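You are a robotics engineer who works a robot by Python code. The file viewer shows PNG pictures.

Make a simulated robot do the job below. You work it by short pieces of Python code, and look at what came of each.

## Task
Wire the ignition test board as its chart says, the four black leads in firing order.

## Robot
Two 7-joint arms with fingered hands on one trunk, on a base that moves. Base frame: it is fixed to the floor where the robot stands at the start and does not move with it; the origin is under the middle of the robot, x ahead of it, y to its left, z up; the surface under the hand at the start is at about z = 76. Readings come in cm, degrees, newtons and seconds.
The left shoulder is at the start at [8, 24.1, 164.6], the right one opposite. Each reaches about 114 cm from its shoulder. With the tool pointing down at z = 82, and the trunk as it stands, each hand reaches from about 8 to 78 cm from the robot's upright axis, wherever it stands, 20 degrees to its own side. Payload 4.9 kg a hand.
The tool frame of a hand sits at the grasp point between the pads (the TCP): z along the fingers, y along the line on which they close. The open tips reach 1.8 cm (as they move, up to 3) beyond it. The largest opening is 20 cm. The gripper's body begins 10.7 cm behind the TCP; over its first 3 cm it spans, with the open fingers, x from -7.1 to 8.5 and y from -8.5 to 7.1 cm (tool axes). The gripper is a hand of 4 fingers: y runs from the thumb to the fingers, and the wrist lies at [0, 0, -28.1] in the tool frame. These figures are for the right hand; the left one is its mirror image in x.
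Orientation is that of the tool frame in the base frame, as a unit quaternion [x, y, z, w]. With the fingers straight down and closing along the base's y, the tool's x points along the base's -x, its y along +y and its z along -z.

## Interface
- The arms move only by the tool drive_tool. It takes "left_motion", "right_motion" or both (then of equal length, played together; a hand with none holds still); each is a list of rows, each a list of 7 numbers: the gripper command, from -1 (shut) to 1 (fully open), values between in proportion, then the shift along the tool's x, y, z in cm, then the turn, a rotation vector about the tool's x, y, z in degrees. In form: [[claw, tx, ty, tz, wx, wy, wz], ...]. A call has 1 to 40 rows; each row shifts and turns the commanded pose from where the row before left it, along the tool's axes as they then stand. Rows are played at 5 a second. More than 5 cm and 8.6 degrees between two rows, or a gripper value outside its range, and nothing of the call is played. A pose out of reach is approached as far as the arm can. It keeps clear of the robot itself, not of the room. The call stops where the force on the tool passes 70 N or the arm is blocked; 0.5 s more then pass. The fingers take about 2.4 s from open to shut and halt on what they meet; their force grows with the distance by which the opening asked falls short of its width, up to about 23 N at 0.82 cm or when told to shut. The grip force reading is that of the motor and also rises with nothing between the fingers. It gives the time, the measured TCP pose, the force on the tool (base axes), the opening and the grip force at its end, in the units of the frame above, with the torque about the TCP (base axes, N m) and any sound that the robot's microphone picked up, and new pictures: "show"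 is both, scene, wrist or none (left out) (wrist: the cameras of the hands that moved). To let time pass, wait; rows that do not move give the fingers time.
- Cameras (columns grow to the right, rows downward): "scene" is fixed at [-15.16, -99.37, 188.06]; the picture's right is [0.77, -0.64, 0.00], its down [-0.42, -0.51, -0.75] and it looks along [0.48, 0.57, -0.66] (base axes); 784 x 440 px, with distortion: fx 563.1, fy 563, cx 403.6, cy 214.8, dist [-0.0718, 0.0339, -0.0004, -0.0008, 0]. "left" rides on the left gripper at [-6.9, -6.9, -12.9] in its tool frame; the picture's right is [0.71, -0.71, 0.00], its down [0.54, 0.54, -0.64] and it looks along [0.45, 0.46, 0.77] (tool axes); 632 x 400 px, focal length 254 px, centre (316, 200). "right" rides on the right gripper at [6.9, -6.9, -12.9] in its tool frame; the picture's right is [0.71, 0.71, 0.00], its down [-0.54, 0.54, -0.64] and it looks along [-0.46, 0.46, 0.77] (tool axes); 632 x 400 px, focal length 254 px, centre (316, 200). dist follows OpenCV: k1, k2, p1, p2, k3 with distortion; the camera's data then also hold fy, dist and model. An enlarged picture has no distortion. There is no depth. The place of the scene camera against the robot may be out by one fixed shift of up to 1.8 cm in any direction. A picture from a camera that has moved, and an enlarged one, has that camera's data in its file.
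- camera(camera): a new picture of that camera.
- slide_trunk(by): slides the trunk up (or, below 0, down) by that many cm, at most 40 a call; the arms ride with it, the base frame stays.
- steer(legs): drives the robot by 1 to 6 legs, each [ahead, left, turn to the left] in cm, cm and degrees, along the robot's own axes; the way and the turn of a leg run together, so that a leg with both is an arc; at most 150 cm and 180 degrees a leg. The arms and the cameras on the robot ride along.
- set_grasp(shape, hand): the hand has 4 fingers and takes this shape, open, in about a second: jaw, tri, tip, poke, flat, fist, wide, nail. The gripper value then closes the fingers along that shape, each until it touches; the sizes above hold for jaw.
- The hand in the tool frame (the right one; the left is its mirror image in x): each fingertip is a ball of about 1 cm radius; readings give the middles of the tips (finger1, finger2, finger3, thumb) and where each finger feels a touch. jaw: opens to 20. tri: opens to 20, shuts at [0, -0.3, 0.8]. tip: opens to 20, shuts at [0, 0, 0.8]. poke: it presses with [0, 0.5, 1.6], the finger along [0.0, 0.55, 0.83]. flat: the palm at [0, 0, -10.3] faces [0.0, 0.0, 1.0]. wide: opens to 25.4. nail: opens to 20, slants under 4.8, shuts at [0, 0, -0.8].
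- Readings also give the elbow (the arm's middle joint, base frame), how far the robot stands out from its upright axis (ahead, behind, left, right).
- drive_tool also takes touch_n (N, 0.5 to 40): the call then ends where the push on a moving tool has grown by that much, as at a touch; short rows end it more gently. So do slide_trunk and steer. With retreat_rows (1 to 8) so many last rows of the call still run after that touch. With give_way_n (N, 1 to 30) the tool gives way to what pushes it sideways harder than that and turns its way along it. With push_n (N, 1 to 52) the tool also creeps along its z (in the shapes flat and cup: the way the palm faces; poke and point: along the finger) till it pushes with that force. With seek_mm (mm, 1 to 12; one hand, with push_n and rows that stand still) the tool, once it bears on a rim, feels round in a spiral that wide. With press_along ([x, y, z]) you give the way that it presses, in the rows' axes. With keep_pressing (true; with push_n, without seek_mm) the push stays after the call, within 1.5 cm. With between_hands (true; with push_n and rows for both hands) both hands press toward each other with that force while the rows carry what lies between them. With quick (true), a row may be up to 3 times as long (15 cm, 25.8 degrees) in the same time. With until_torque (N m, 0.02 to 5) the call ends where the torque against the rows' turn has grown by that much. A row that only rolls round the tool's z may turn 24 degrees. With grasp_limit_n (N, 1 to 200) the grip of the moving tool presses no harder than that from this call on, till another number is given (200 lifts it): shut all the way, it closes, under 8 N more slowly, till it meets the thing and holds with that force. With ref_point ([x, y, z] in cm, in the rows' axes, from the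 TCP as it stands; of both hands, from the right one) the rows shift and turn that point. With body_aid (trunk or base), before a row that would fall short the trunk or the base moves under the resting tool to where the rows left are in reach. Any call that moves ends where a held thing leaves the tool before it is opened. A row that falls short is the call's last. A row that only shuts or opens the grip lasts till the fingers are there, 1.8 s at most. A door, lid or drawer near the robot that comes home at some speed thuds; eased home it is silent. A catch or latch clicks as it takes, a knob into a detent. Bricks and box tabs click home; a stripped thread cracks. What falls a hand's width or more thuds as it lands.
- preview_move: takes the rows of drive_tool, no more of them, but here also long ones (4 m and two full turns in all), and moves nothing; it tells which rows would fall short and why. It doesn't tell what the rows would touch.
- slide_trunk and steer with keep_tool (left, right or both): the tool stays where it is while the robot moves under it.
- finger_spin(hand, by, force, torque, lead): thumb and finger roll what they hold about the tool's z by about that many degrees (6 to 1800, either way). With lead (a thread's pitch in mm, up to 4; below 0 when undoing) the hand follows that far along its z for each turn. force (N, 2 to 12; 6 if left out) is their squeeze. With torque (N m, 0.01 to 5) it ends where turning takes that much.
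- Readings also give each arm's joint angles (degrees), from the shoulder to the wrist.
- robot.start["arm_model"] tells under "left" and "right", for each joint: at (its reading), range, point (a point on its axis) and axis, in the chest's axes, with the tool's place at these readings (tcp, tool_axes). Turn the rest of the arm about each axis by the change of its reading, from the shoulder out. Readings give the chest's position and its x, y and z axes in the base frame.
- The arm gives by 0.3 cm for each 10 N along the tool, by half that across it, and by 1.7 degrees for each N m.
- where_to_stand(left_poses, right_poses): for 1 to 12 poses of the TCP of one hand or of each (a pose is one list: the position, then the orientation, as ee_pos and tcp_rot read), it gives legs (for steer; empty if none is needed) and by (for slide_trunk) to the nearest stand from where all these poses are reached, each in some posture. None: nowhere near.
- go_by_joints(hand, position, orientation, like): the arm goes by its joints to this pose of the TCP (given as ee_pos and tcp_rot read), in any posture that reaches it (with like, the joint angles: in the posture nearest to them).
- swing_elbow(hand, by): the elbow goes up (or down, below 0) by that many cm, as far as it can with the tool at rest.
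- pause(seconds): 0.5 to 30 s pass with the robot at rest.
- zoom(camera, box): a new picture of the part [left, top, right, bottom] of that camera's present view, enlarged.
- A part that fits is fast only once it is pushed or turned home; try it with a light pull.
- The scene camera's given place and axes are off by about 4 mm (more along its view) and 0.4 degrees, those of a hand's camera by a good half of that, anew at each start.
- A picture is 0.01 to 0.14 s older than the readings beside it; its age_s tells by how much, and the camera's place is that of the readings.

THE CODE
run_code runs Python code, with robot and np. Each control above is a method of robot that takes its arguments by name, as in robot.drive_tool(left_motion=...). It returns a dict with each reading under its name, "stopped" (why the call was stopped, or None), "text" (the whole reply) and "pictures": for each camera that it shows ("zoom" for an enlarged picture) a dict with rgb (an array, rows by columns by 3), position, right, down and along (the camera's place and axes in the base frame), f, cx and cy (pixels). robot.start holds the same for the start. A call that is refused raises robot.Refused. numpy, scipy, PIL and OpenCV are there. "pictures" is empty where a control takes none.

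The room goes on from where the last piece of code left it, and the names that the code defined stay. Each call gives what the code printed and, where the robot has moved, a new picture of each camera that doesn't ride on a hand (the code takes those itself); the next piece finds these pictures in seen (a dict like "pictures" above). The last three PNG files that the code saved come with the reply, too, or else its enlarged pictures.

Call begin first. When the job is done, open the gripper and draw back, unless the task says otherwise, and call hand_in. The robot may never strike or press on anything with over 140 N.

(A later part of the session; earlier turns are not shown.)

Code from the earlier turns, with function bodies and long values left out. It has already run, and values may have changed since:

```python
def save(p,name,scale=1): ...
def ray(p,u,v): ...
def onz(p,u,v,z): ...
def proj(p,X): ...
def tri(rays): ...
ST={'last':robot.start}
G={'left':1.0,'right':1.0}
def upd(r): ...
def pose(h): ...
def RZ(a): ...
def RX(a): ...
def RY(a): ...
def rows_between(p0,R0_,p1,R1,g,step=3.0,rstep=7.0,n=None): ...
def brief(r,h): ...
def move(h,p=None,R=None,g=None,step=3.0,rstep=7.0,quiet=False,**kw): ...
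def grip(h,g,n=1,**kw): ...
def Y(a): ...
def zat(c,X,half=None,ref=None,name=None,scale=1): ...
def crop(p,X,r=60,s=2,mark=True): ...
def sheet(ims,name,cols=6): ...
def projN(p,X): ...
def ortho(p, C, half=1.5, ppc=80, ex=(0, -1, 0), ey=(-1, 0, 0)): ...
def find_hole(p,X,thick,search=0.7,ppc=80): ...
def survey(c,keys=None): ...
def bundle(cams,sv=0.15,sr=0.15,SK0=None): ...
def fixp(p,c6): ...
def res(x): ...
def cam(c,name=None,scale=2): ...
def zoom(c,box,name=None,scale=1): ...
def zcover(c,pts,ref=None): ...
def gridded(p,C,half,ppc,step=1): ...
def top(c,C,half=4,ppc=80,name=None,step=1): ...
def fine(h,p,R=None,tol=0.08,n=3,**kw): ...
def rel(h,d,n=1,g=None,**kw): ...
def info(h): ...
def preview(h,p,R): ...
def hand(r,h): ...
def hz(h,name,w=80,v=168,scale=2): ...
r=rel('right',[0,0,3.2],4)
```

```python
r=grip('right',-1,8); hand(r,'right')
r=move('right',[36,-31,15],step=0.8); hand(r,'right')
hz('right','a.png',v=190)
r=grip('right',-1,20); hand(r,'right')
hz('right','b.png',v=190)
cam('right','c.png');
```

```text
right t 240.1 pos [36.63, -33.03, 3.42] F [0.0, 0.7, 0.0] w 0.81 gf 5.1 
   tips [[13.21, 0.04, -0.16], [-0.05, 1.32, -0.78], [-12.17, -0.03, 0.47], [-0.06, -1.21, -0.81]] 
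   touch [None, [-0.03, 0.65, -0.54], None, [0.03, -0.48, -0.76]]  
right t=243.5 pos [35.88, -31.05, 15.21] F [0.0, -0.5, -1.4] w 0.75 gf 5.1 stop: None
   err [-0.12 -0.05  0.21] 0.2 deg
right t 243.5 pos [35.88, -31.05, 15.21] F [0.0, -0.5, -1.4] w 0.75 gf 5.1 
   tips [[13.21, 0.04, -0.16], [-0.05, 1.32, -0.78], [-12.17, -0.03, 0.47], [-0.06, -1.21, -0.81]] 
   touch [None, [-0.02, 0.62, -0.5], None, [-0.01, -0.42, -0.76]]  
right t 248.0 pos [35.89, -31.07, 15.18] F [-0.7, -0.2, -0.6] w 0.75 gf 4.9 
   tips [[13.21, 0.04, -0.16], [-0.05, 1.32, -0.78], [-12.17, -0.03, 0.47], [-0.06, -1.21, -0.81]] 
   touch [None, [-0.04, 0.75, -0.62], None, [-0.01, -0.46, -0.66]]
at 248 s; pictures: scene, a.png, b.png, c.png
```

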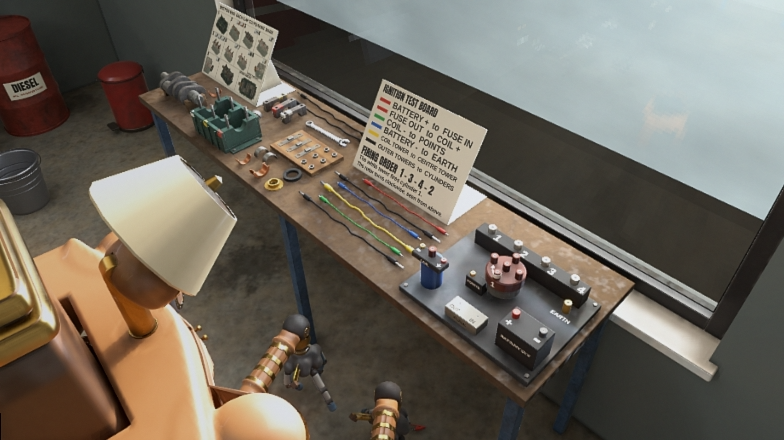

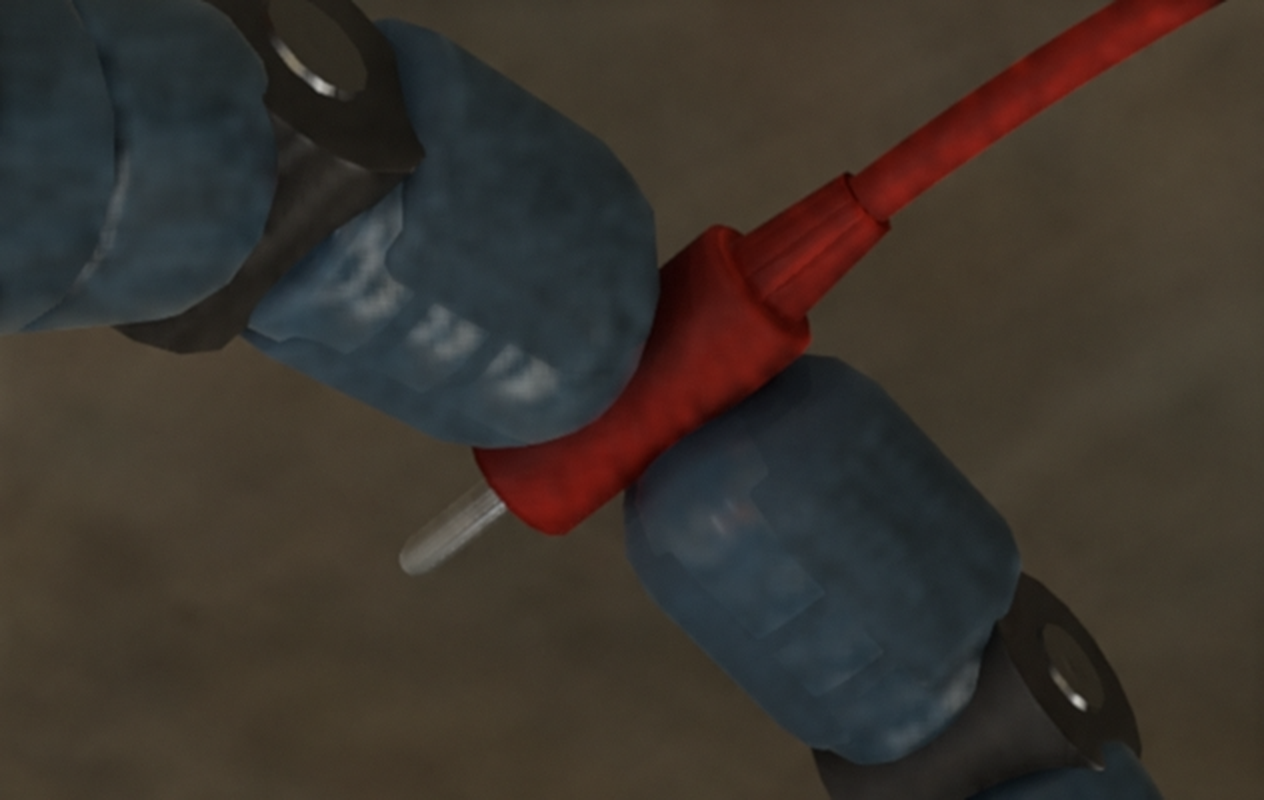

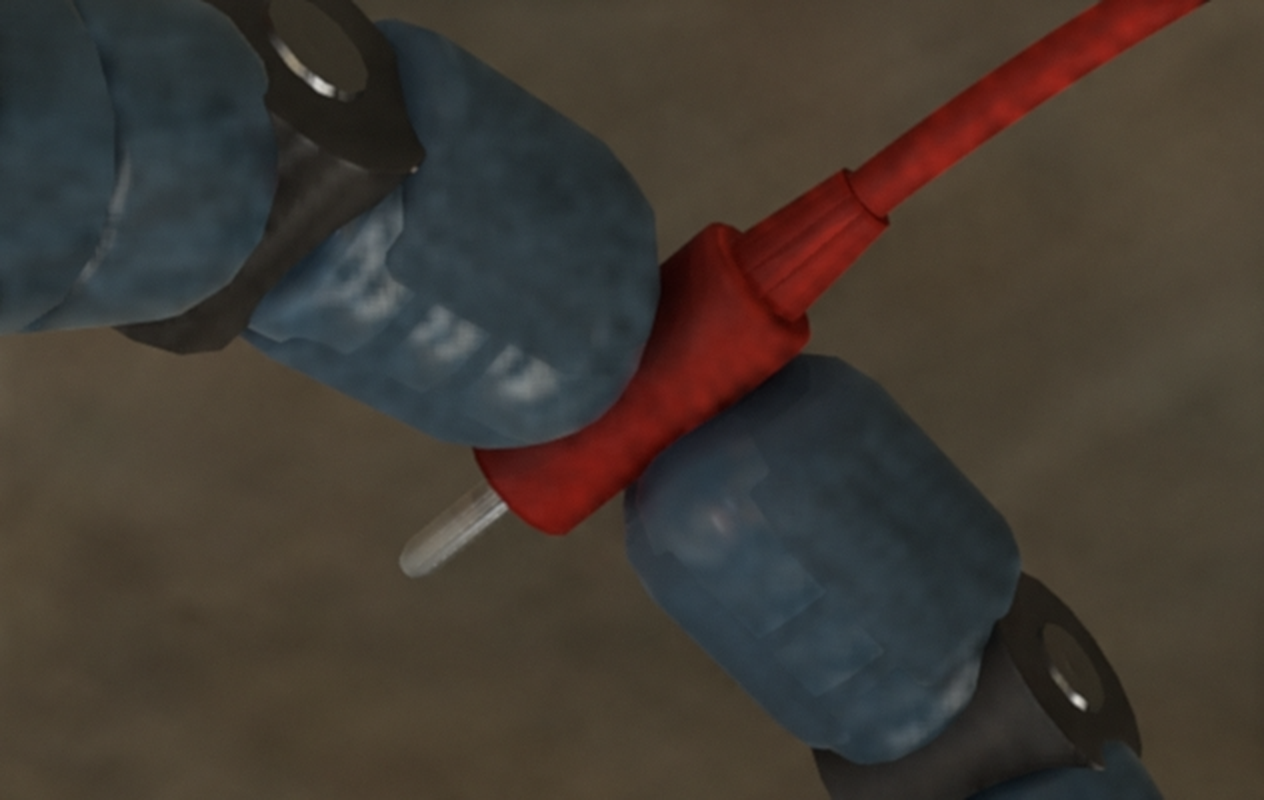

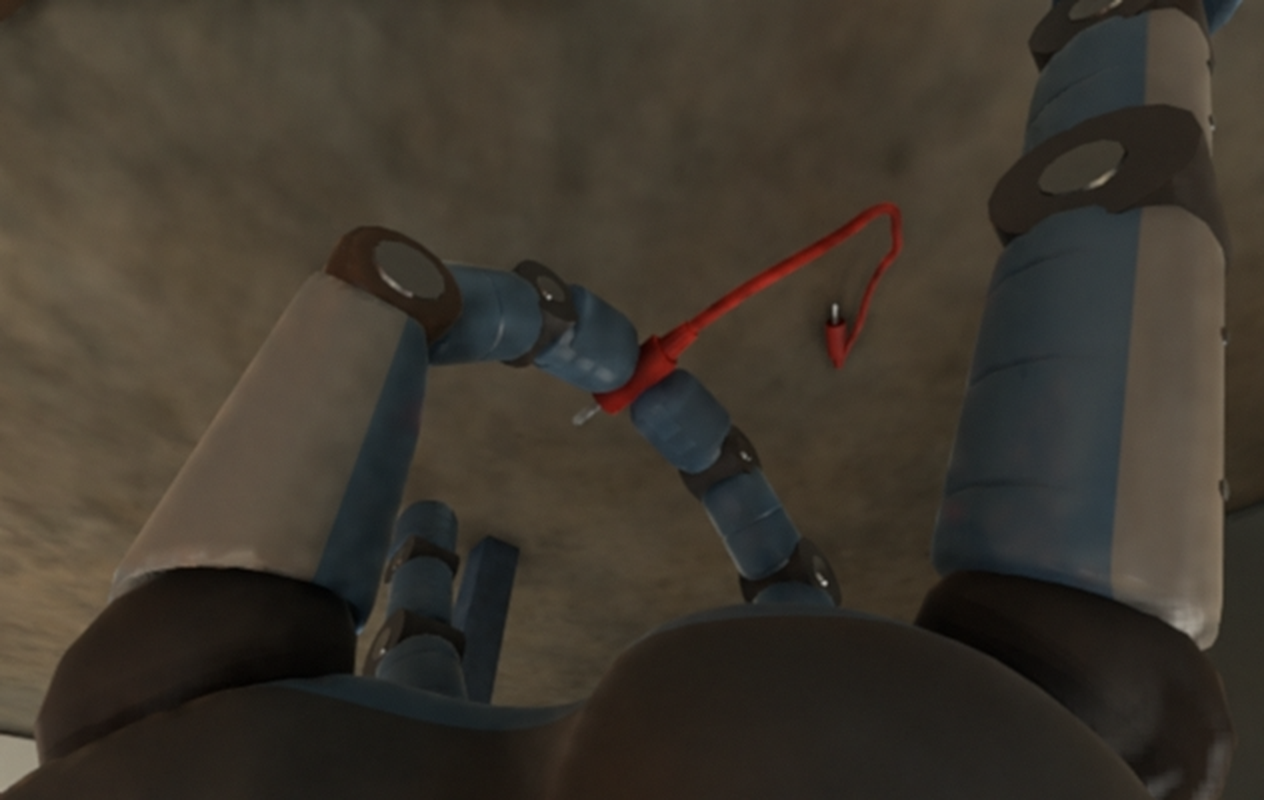

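```python
upd(robot.set_grasp(shape='jaw',hand='left')); grip('left',-0.5,1,grasp_limit_n=200)
r=grip('right',-1,2,grasp_limit_n=7); hand(r,'right')
r=move('right',[27,-42,16],Y(-90),step=1.0); info('right')
r=move('right',[26,-42,30],Y(-110),step=0.8); hand(r,'right'); info('right')
cam('right','a.png');
hz('right','b.png',v=190);
```

```text
right t 253.5 pos [35.89, -31.07, 15.18] F [-0.6, -0.4, -0.2] w 0.65 gf 6.9 
   tips [[12.49, 0.01, 0.35], [-0.05, 1.32, -0.78], [-11.6, 0.07, 0.59], [-0.06, -1.21, -0.81]] 
   touch [None, [-0.07, 0.63, -0.62], None, [-0.04, -0.51, -0.53]]  
right t=258.7 pos [27.17, -41.94, 15.76] F [-0.3, -0.8, 1.5] w 0.64 gf 7.4 stop: None
   err [ 0.17  0.06 -0.24] 0.3 deg
right [27.17, -41.94, 15.76] [-1.5, -9.1, -17.7, 90.6, -2.7, -81.6, 19.3] elbow [-11.15, -55.44, 54.13]
right t=262.8 pos [25.91, -42.03, 30.06] F [0.9, 0.1, 0.6] w 0.61 gf 6.8 stop: None
   err [-0.09 -0.03  0.06] 0.4 deg
right t 262.8 pos [25.91, -42.03, 30.06] F [0.9, 0.1, 0.6] w 0.61 gf 6.8 
   tips [[11.6, -0.04, 0.61], [-0.05, 1.31, -0.93], [-11.6, 0.07, 0.59], [-0.05, -1.16, -0.77]] 
   touch [None, [0.0, 0.53, -0.39], None, [0.02, -0.51, -0.49]]  
right [25.91, -42.03, 30.06] [0.3, -12.1, -19.9, 112.9, -4.3, -101.2, 38.6] elbow [-13.22, -54.96, 54.1]
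at 263 s; pictures: scene, a.png, b.png
```

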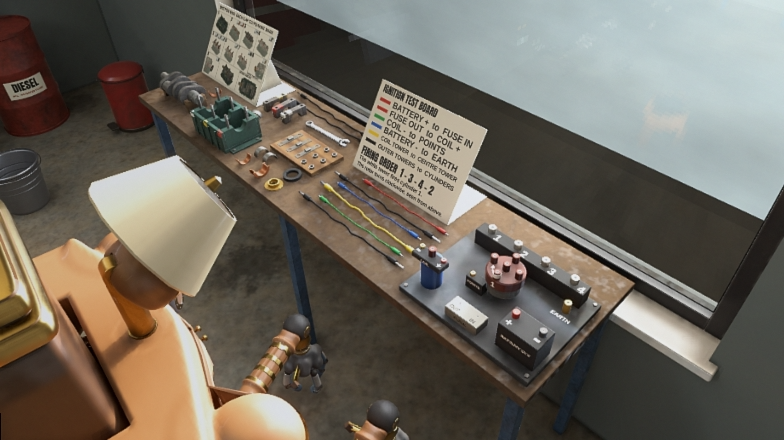

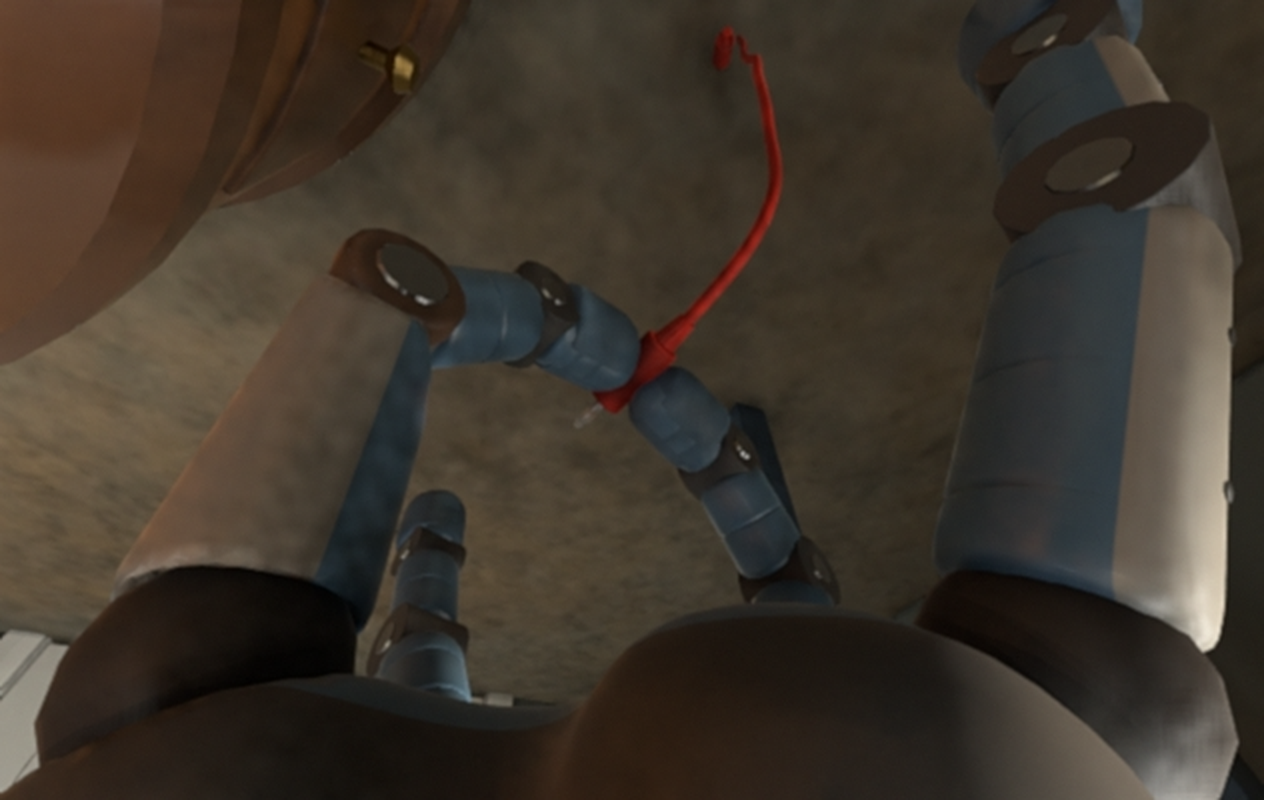

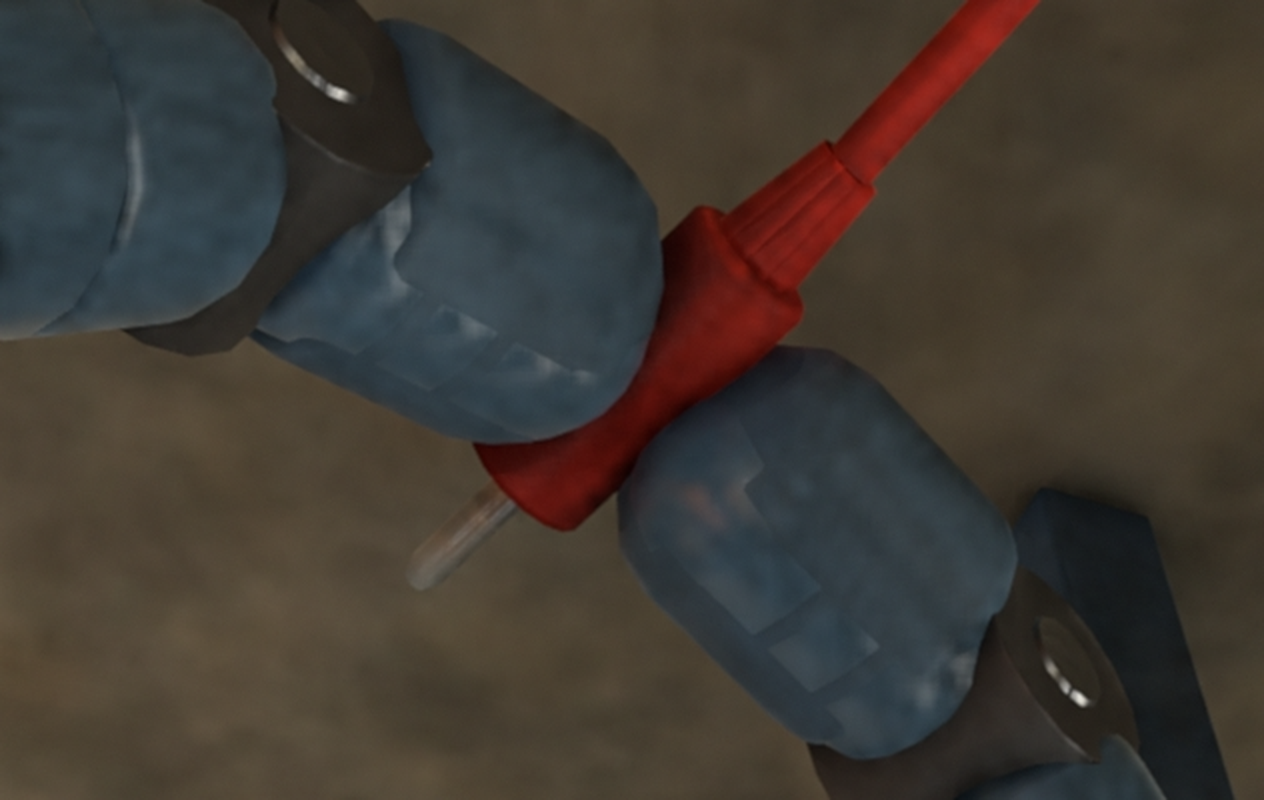

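```python
r=grip('right',-1,1,grasp_limit_n=4.5); hand(r,'right')
r=upd(robot.slide_trunk(by=7)); hand(r,'right')
RL=RX(-25)*Y(-135)
r=move('left',[26,-24,17],RL,g=-0.5,step=3); info('left')
hand(r,'right')
L=cam('left','a.png'); Rr=cam('right','b.png')
```

```text
right t 266.0 pos [25.94, -42.02, 30.02] F [-0.4, 0.4, 0.0] w 0.57 gf 4.7 
   tips [[11.6, -0.04, 0.61], [-0.07, 1.37, -0.77], [-11.6, 0.07, 0.59], [0.0, -1.03, -0.74]] 
   touch [None, [-0.08, 0.56, -0.47], None, [-0.13, -0.37, -0.5]]  
right t 267.4 pos [25.99, -41.89, 36.81] F [0.1, -0.5, -0.7] w 0.66 gf 4.0 
   tips [[12.36, -0.01, 0.18], [-0.07, 1.37, -0.77], [-12.23, -0.02, 0.2], [-0.01, -1.29, -0.87]] 
   touch [None, [0.02, 0.61, -0.24], None, [0.04, -0.4, -0.28]]  
left t=269.9 pos [25.94, -24.03, 17.03] F [-0.1, -0.2, 0.1] w 4.95 gf 0.0 stop: None
   err [-0.06 -0.03  0.03] 0.2 deg
left [25.94, -24.03, 17.03] [45.5, -13.6, -37.0, 79.3, 17.4, -73.0, -59.9] elbow [-10.96, -15.57, 61.61]
right t 269.9 pos [25.93, -41.96, 36.95] F [0.2, 0.0, 0.3] w 0.66 gf 4.0 
   tips [[12.36, -0.01, 0.18], [-0.07, 1.37, -0.77], [-12.23, -0.02, 0.2], [-0.01, -1.29, -0.87]] 
   touch [None, [0.19, 0.62, -0.26], None, [0.0, -0.4, -0.26]]
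at 270 s; pictures: scene, a.png, b.png
```

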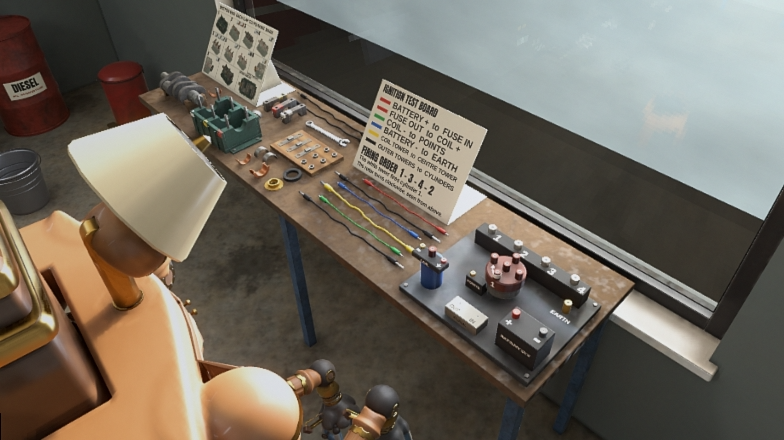

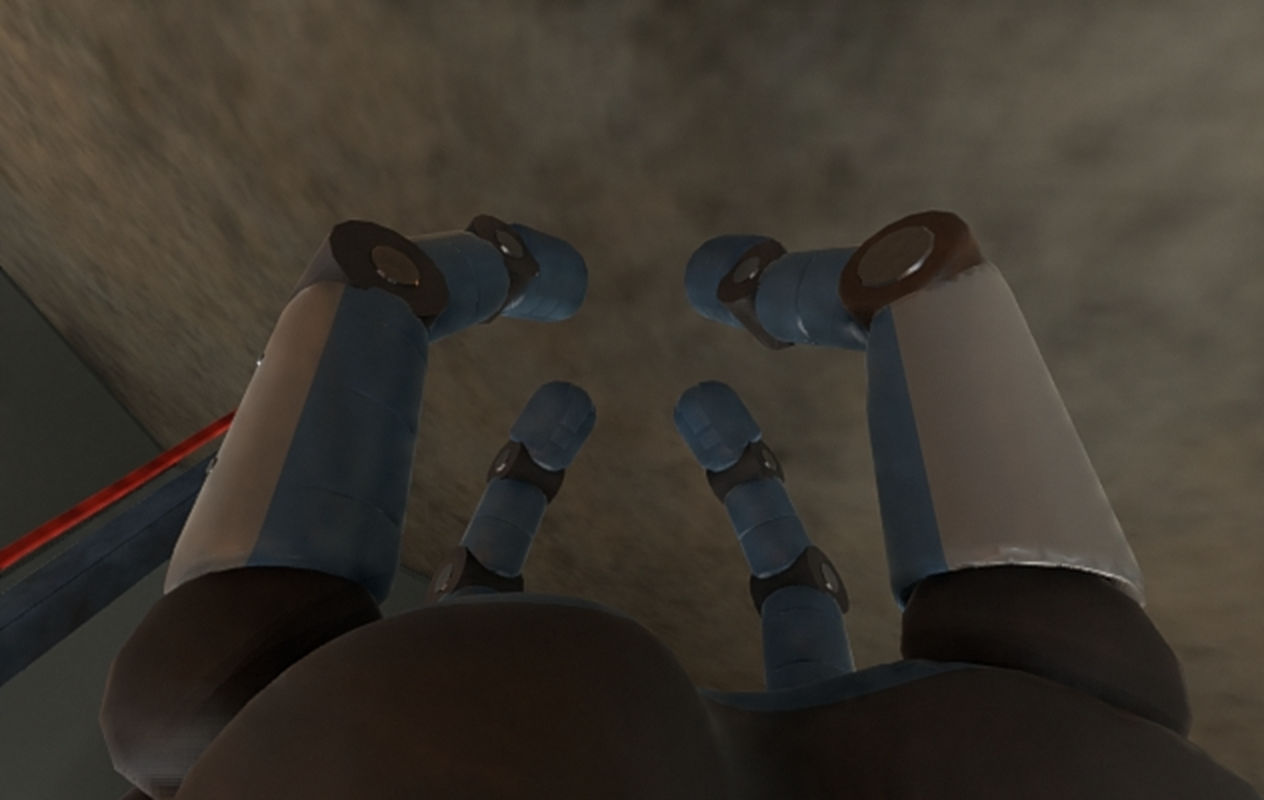

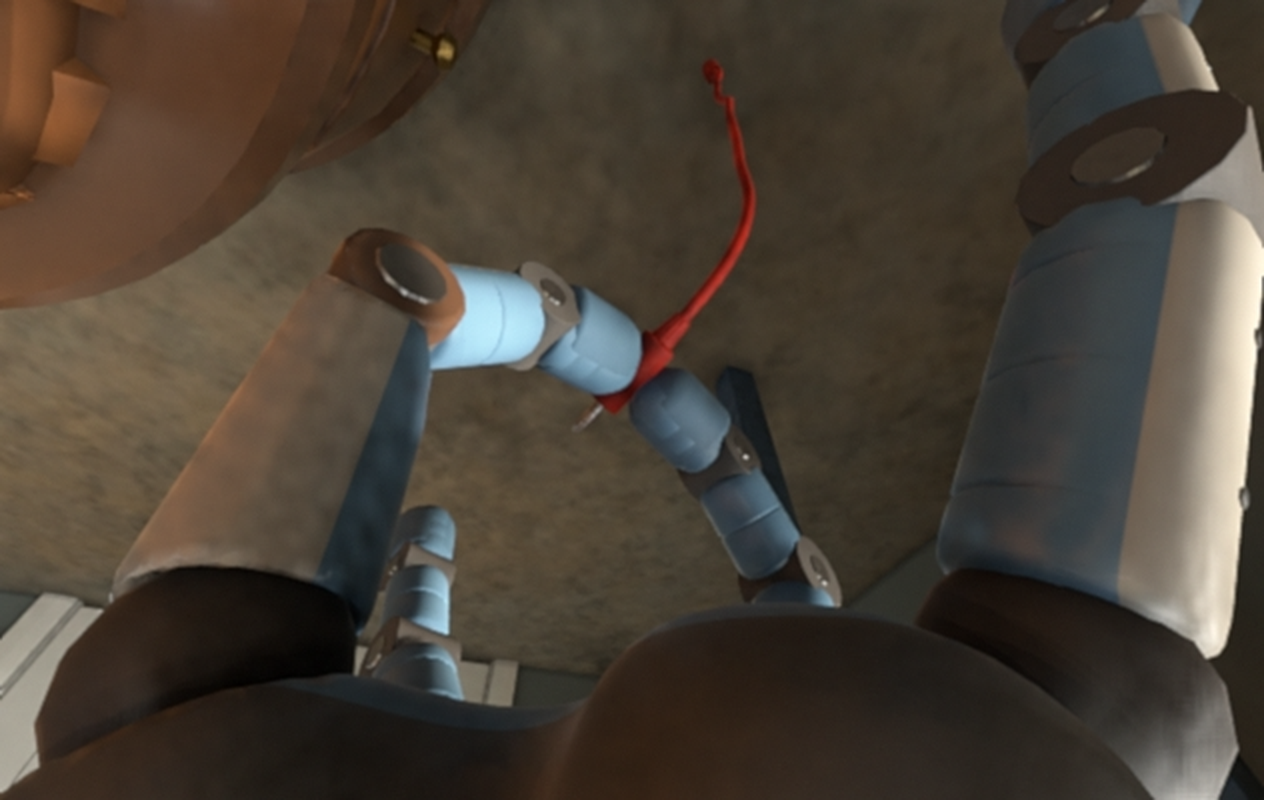

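```python
for z_ in (4,6,8,10): 
    X=onz(Rr,712/2,70/2,z_); print(z_,X,proj(L,X)*2)
z=zoom('right',[310,10,415,76],'a.png',1.5)
# plane of cable from left view
o,d1=ray(L,0,562/2); o,d2=ray(L,235/2,418/2); nrm=np.cross(d1,d2); nrm/=np.linalg.norm(nrm)
for uv in ((712,70),(730,110),(742,160),(750,200)):
    o2,d=ray(Rr,uv[0]/2,uv[1]/2); t=((o-o2)@nrm)/(d@nrm); print(uv,o2+t*d,proj(L,o2+t*d)*2)
```

```text
4 [ 29.9  -36.25   4.  ] [544.48 258.34]
6 [ 29.55 -36.14   6.  ] [527.08 266.27]
8 [ 29.19 -36.02   8.  ] [507.65 275.12]
10 [ 28.84 -35.91  10.  ] [485.81 285.08]
(712, 70) [ 27.35 -35.42  18.43] [353.54 345.36]
(730, 110) [ 27.59 -35.96  25.19] [163.35 461.89]
(742, 160) [ 28.17 -36.94  28.46] [ 26.06 546.01]
(750, 200) [ 28.63 -37.71  30.36] [-68.54 603.98]
at 271 s; pictures: a.png
```

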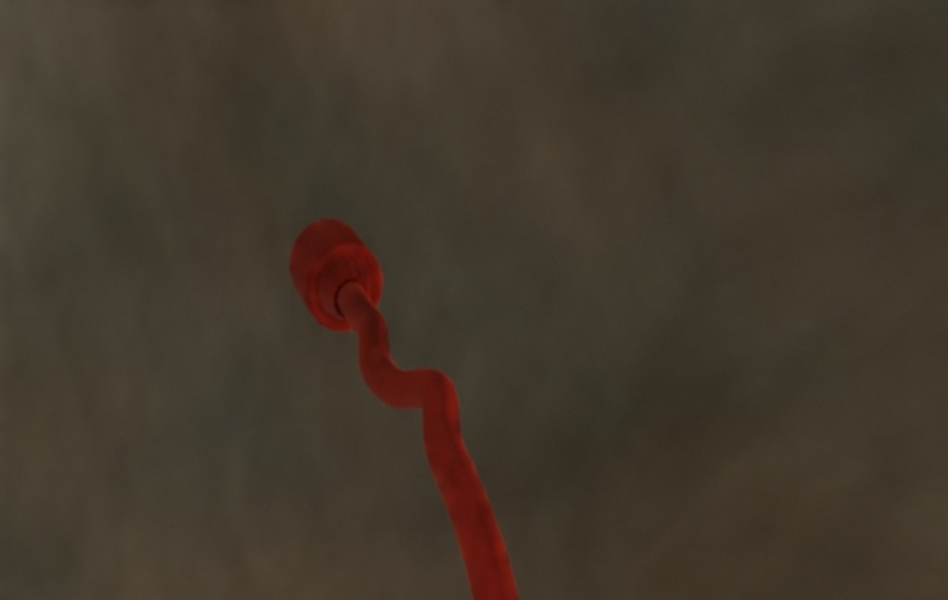

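```python
r=move('left',[29.2,-32.5,10],RL,g=-0.45,step=3); hand(r,'right')
L=cam('left','a.png'); Rr=cam('right')
ZR=zoom('right',[310,10,415,76],'b.png',1.5)
```

```text
left t=272.1 pos [29.34, -32.6, 10.0] F [0.0, 0.2, 1.1] w 5.43 gf 0.0 stop: None
   err [ 0.14 -0.1   0.  ] 0.3 deg
right t 272.1 pos [25.92, -41.95, 36.95] F [0.7, -0.4, 0.4] w 0.66 gf 4.5 
   tips [[12.36, -0.01, 0.18], [-0.07, 1.37, -0.77], [-12.23, -0.02, 0.2], [-0.01, -1.29, -0.87]] 
   touch [None, [0.09, 0.65, -0.31], None, [-0.02, -0.46, -0.32]]
at 273 s; pictures: scene, a.png, b.png
```

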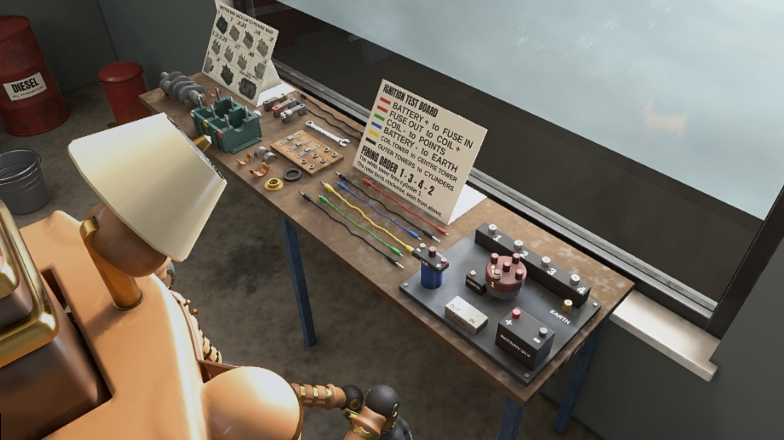

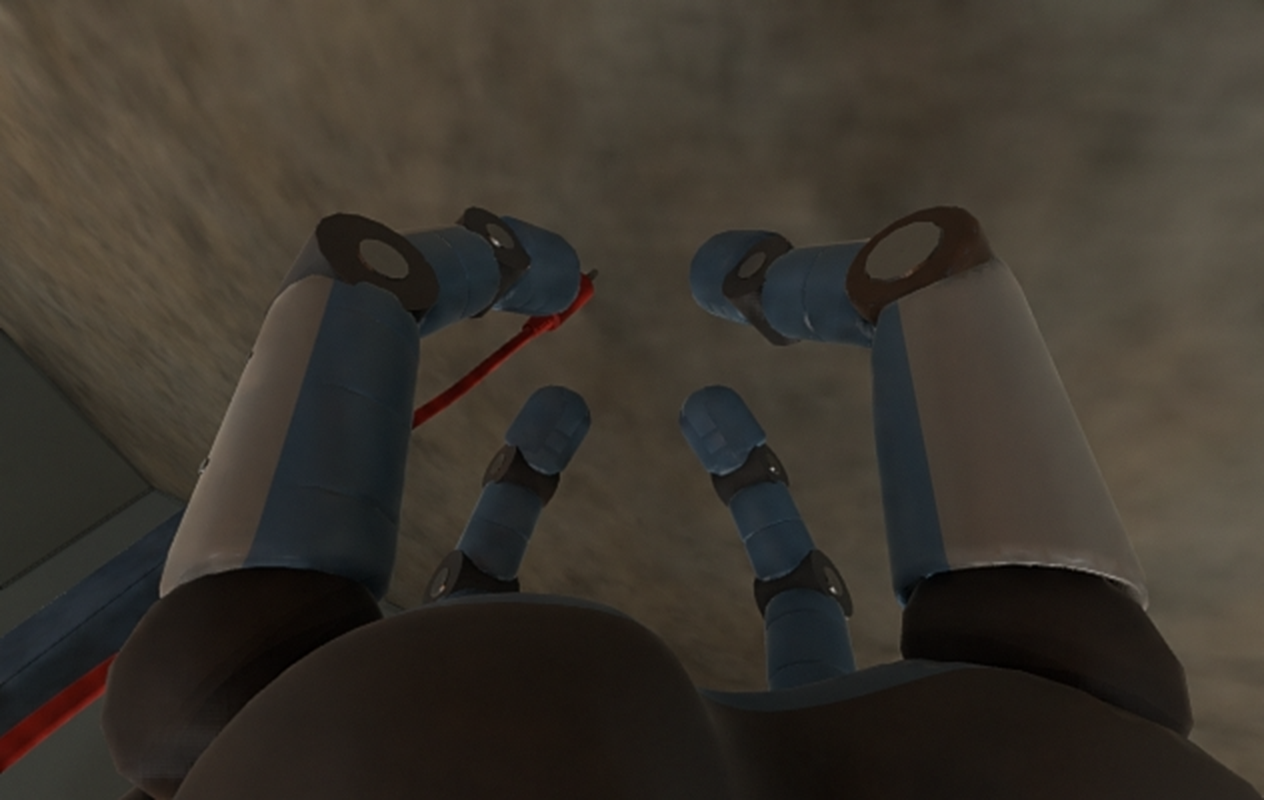

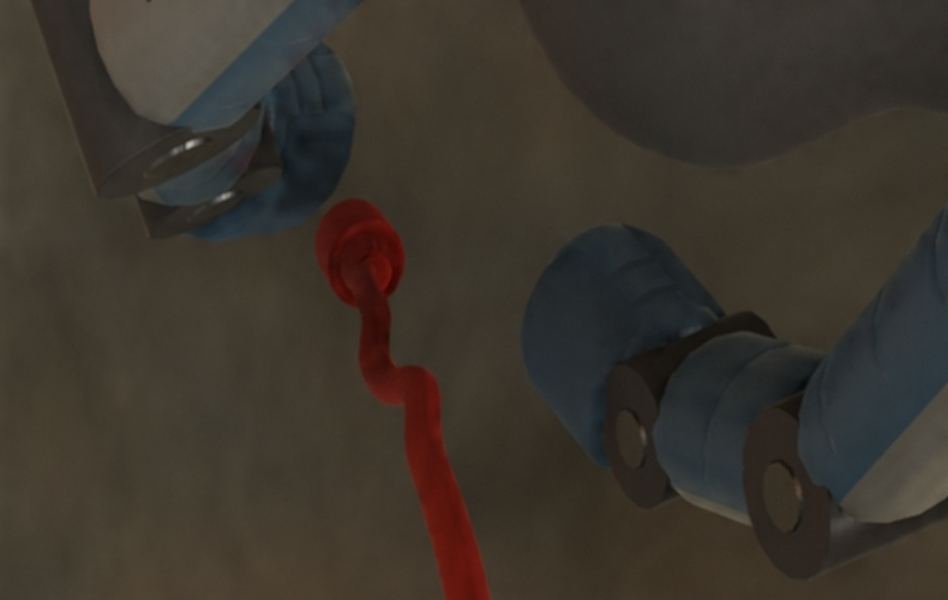

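```python
X,e=tri([ray(L,568/2,302/2),ray(ZR,360/1.5,252/1.5)]); print(X,e)
tgt=X+[0,0,0.2]-RL.apply([0,0,0.9])
r=move('left',tgt,RL,g=-0.55,step=1); hand(r,'right')
ZL=hz('left','a.png'); ZR=zoom('right',[310,10,415,76],'b.png',1.5)
p,R=pose('left'); c=p+R.apply([0,0,0.9]); print(proj(ZL,c)*2,proj(ZR,c)*1.5)
```

```text
[ 28.76 -36.53   7.87] [0.2057812999217141, 0.20578129992171398]
left t=276.0 pos [28.69, -36.06, 8.93] F [-0.6, 0.2, 0.5] w 4.58 gf 0.1 stop: None
   err [-0.07  0.09  0.04] 0.3 deg
right t 276.0 pos [25.93, -41.96, 36.95] F [0.1, 0.3, -1.4] w 0.54 gf 2.8 
   tips [[13.08, 0.05, -0.14], [0.02, 1.32, -0.79], [-13.22, 0.04, -0.18], [-0.01, -1.29, -0.87]] 
   touch [None, [-0.35, 0.57, -0.14], None, [-0.28, -0.52, -0.08]]  
[658.21 469.12] [374.09 241.34]
at 276 s; pictures: scene, a.png, b.png
```

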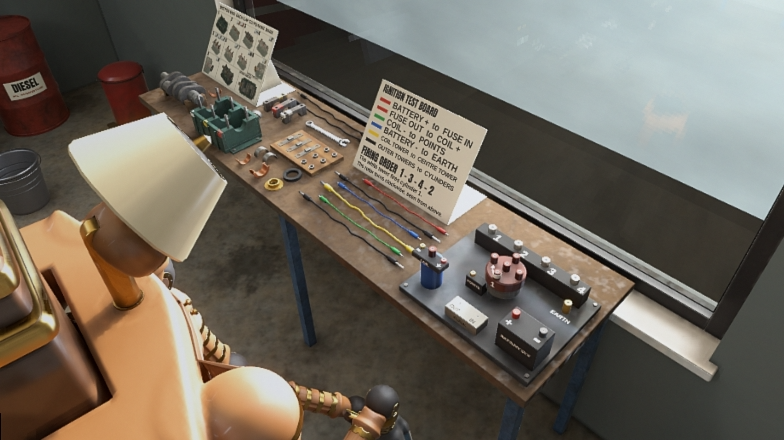

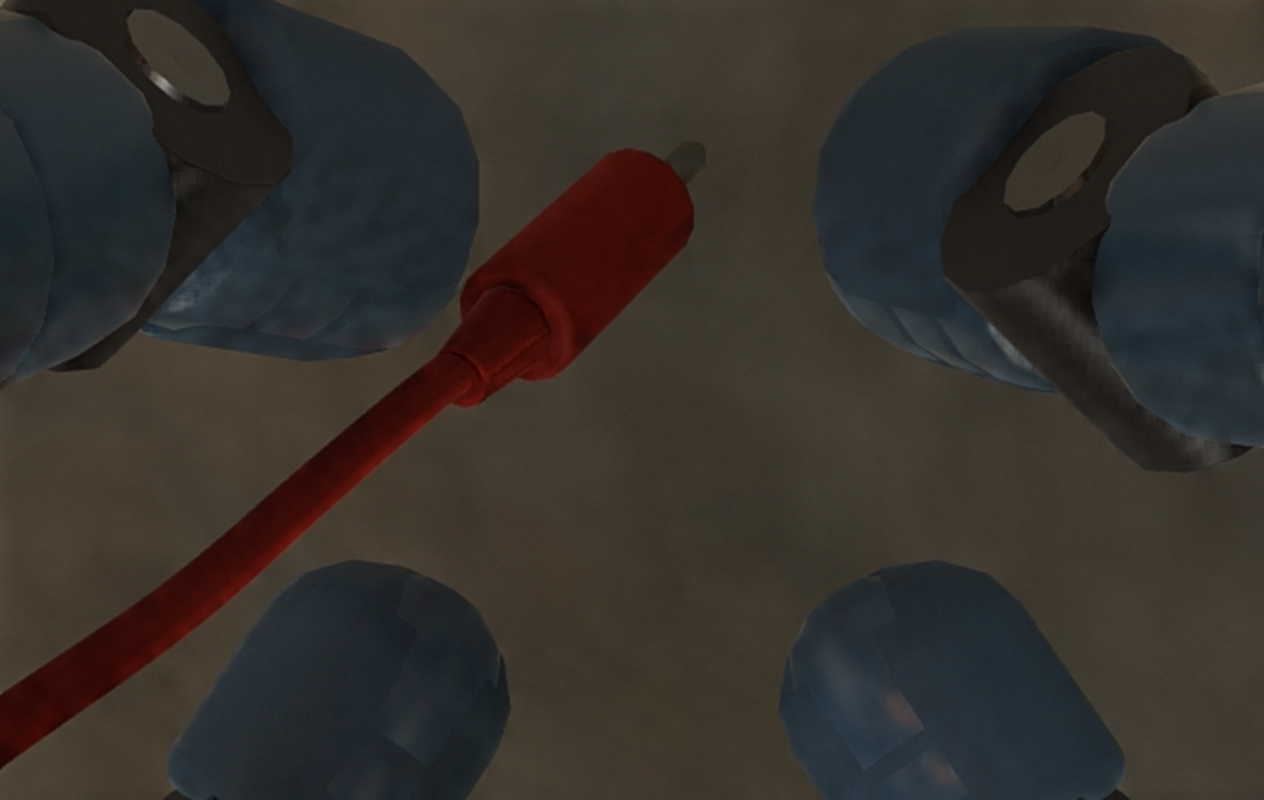

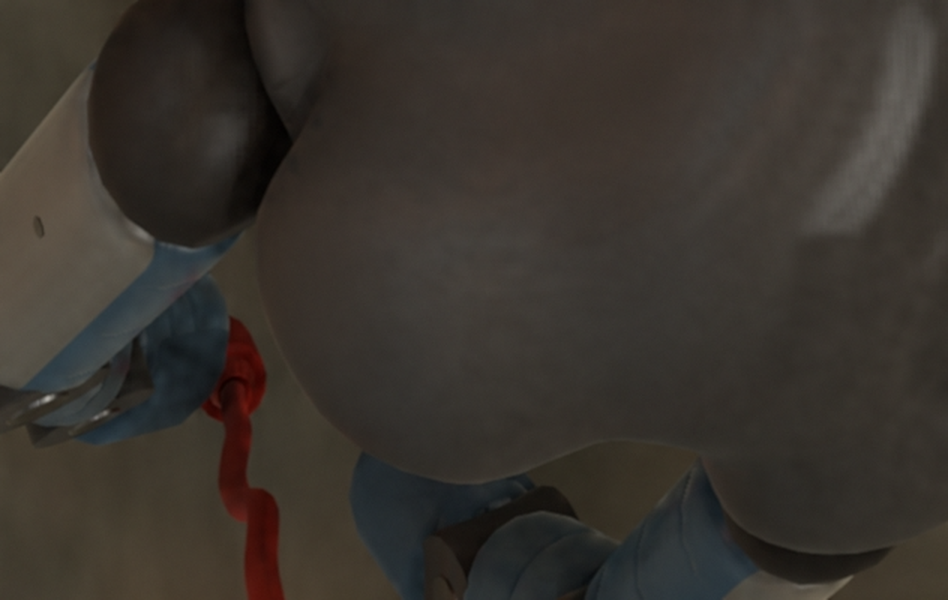

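```python
X,e=tri([ray(ZL,578/2,266/2),ray(ZR,233/1.5,365/1.5)]); print(X,e)
tgt=X+[0,-0.1,0.1]-RL.apply([0,0,0.9])
p,R=pose('left'); d=R.inv().apply(tgt-p)
rows=[[-0.6]+list(d/2)+[0,0,0],[-0.7]+list(d/2)+[0,0,0],[-0.8,0,0,0,0,0,0]]+[[-1,0,0,0,0,0,0]]*3
G['left']=-1
r=upd(robot.drive_tool(left_motion=rows,grasp_limit_n=12)); hand(r,'left'); hand(r,'right')
ZL=hz('left','a.png'); cam('right','b.png');
```

```text
[ 28.1  -38.73   5.77] [0.48474101456578184, 0.4847410145657827]
left t 279.4 pos [28.16, -38.51, 6.52] F [-0.9, 0.2, 0.1] w 2.13 gf 12.0 
   tips [[-1.53, -0.42, 0.53], [0.32, 1.28, 0.51], [1.05, -0.07, 0.33], [0.02, -1.2, 0.46]] 
   touch [[-0.9, -0.14, 0.36], [0.0, 0.66, 0.39], [0.37, 0.07, 0.48], [-0.04, -0.56, 0.58]]  
right t 279.4 pos [25.93, -41.97, 36.94] F [0.6, -1.0, -0.6] w 0.6 gf 3.3 
   tips [[13.08, 0.05, -0.14], [0.02, 1.32, -0.79], [-13.22, 0.04, -0.18], [0.01, -1.05, -0.82]] 
   touch [None, [-0.33, 0.73, -0.12], None, [-0.36, -0.51, -0.12]]
at 279 s; pictures: scene, a.png, b.png
```

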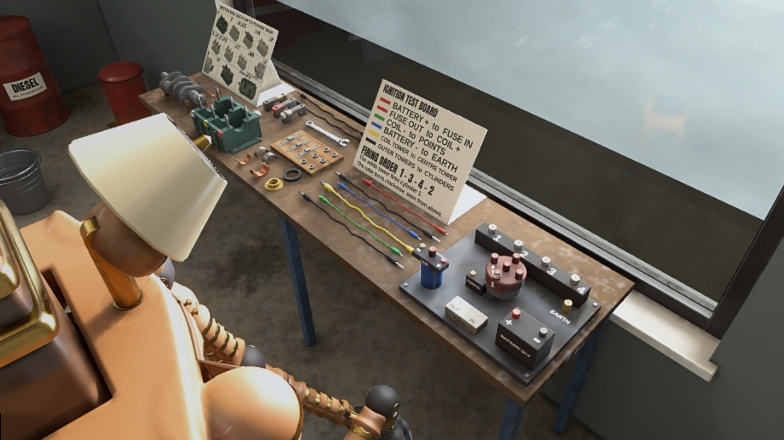

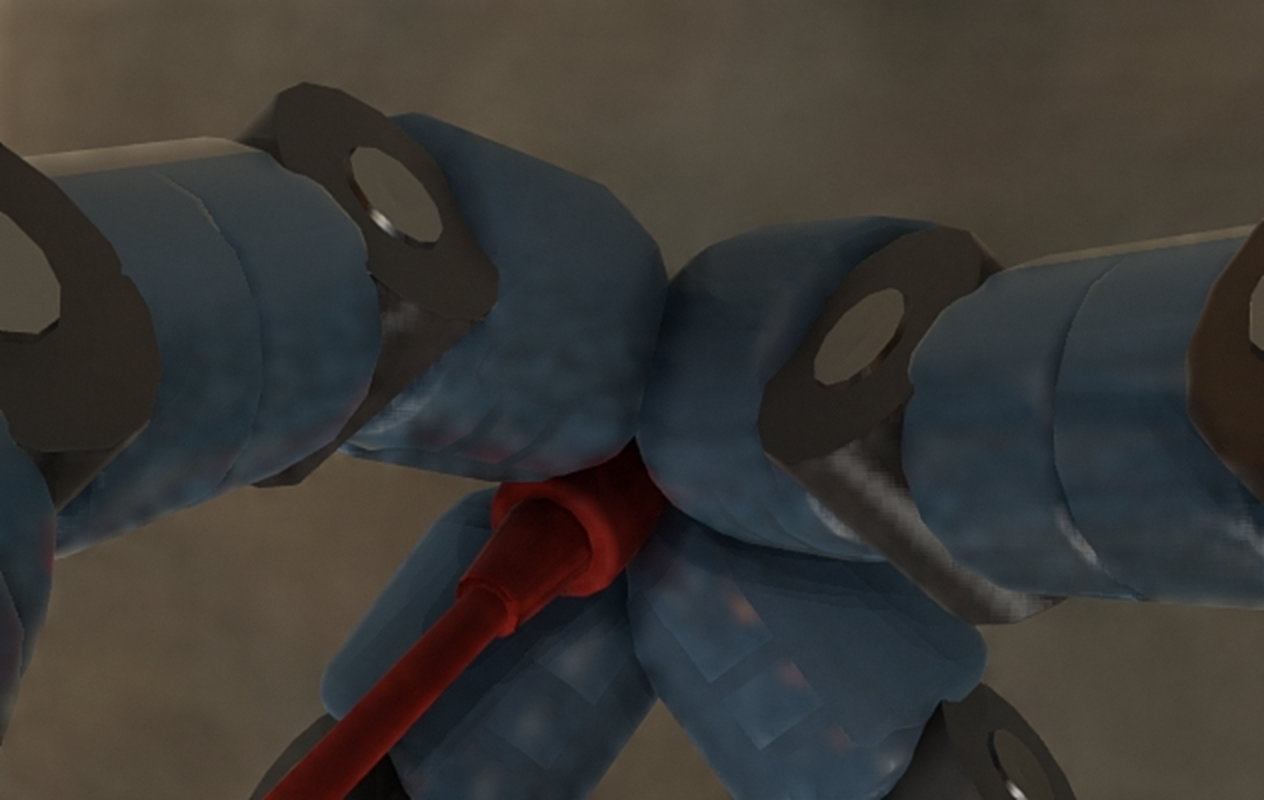

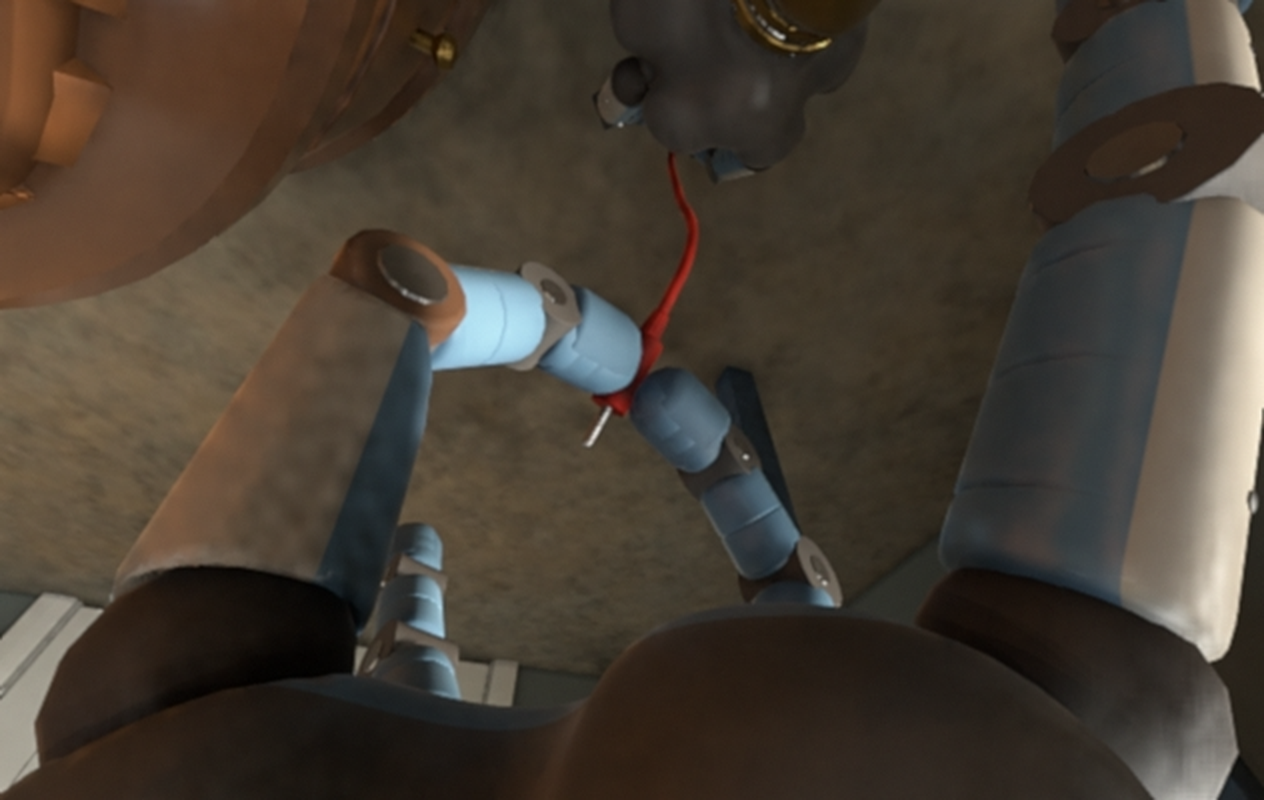

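```python
def toolray(h,p,u,v):
    o,d=ray(p,u,v); P,R=pose(h); return R.inv().apply(o-P),R.inv().apply(d)
def contacts(h):
    t=ST['last'].get(h+'_touch'); return np.array([x for x in t if x is not None]) if t else None
c=contacts('left').mean(0); print(c)
P,R=pose('left'); ax=R.inv().apply([0,0,1]); print(ax)
for uv in ((553,533),(487,607)):
    print(tri([toolray('left',ZL,uv[0]/2,uv[1]/2),(c,ax)]), (tri([toolray('left',ZL,uv[0]/2,uv[1]/2),(c,ax)])[0]-c)@ax)
```

```text
[-0.14  0.01  0.45]
[-0.3  0.3 -0.9]
(array([-0.54,  0.31, -0.36]), [0.1217084644855564, 0.12170846448555729]) 0.9470081365133873
(array([-0.87,  0.64, -1.32]), [0.1355260879744208, 0.13552608797442117]) 2.0094623251602926
at 279 s; pictures: none, as the robot has not moved
```

```python
r=move('right',[30,-56,24],Y(-70),step=3); hand(r,'right')
if not r['stopped']:
    r=move('right',[30,-58,9],Y(-60),step=3); hand(r,'right')
r=grip('right',-0.5,1)
r=move('right',[24,-66,20],Y(-60),step=4,grasp_limit_n=200)
upd(robot.set_grasp(shape='jaw',hand='right')); G['right']=-0.45
hand(ST['last'],'left')
RL2=RX(-45)*Y(-135)
r=move('left',[28,-36,36],RL2,step=1.5); hand(r,'left'); info('left')
hz('left','a.png'); cam('left','b.png');
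```

```text
right t=281.4 pos [30.23, -56.09, 24.31] F [-0.3, 0.0, 0.4] w 0.57 gf 4.4 stop: None
   err [ 0.23 -0.09  0.31] 0.3 deg
right t 281.4 pos [30.23, -56.09, 24.31] F [-0.3, 0.0, 0.4] w 0.57 gf 4.4 
   tips [[12.41, 0.04, 0.21], [-0.12, 1.35, -0.78], [-12.52, 0.05, 0.17], [-0.01, -1.04, -0.9]] 
   touch [None, [-0.17, 0.76, 0.1], None, [-0.25, -0.54, 0.03]]  
right t=283.1 pos [29.9, -57.99, 8.96] F [-0.1, -1.1, 0.3] w 0.57 gf 4.7 stop: None
   err [-0.1   0.01 -0.04] 0.3 deg
right t 283.1 pos [29.9, -57.99, 8.96] F [-0.1, -1.1, 0.3] w 0.57 gf 4.7 
   tips [[12.41, 0.04, 0.21], [-0.12, 1.35, -0.78], [-12.52, 0.05, 0.17], [-0.01, -1.04, -0.9]] 
   touch [None, [-0.31, 0.62, 0.1], None, [-0.31, -0.52, 0.13]]  
right t=285.3 pos [24.0, -66.03, 19.74] F [0.5, 1.0, -0.8] w 5.0 gf 0.1 stop: None
   err [ 0.   -0.03 -0.26] 0.3 deg
left t 286.2 pos [28.15, -38.51, 6.51] F [-1.0, -0.5, 0.5] w 2.12 gf 12.4 
   tips [[-1.53, -0.42, 0.53], [0.31, 1.24, 0.5], [0.96, -0.12, 0.25], [-0.03, -1.17, 0.44]] 
   touch [[-0.93, -0.03, 0.45], [-0.05, 0.75, 0.38], [0.26, -0.05, 0.62], [-0.21, -0.44, 0.58]]  
left t=290.6 pos [27.94, -35.79, 36.04] F [0.8, 0.0, 0.1] w 2.11 gf 11.8 stop: None
   err [-0.06  0.21  0.04] 0.5 deg
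left t 290.6 pos [27.94, -35.79, 36.04] F [0.8, 0.0, 0.1] w 2.11 gf 11.8 
   tips [[-1.53, -0.42, 0.53], [0.47, 1.23, 0.45], [0.96, -0.12, 0.25], [-0.03, -1.17, 0.44]] 
   touch [[-0.91, -0.14, 0.44], [0.04, 0.65, 0.4], [0.28, -0.02, 0.63], [-0.22, -0.54, 0.61]]  
left [27.94, -35.79, 36.04] [41.3, -16.5, -39.8, 100.5, 34.3, -89.8, -48.0] elbow [-13.13, -16.82, 61.81]
at 291 s; pictures: scene, a.png, b.png
```

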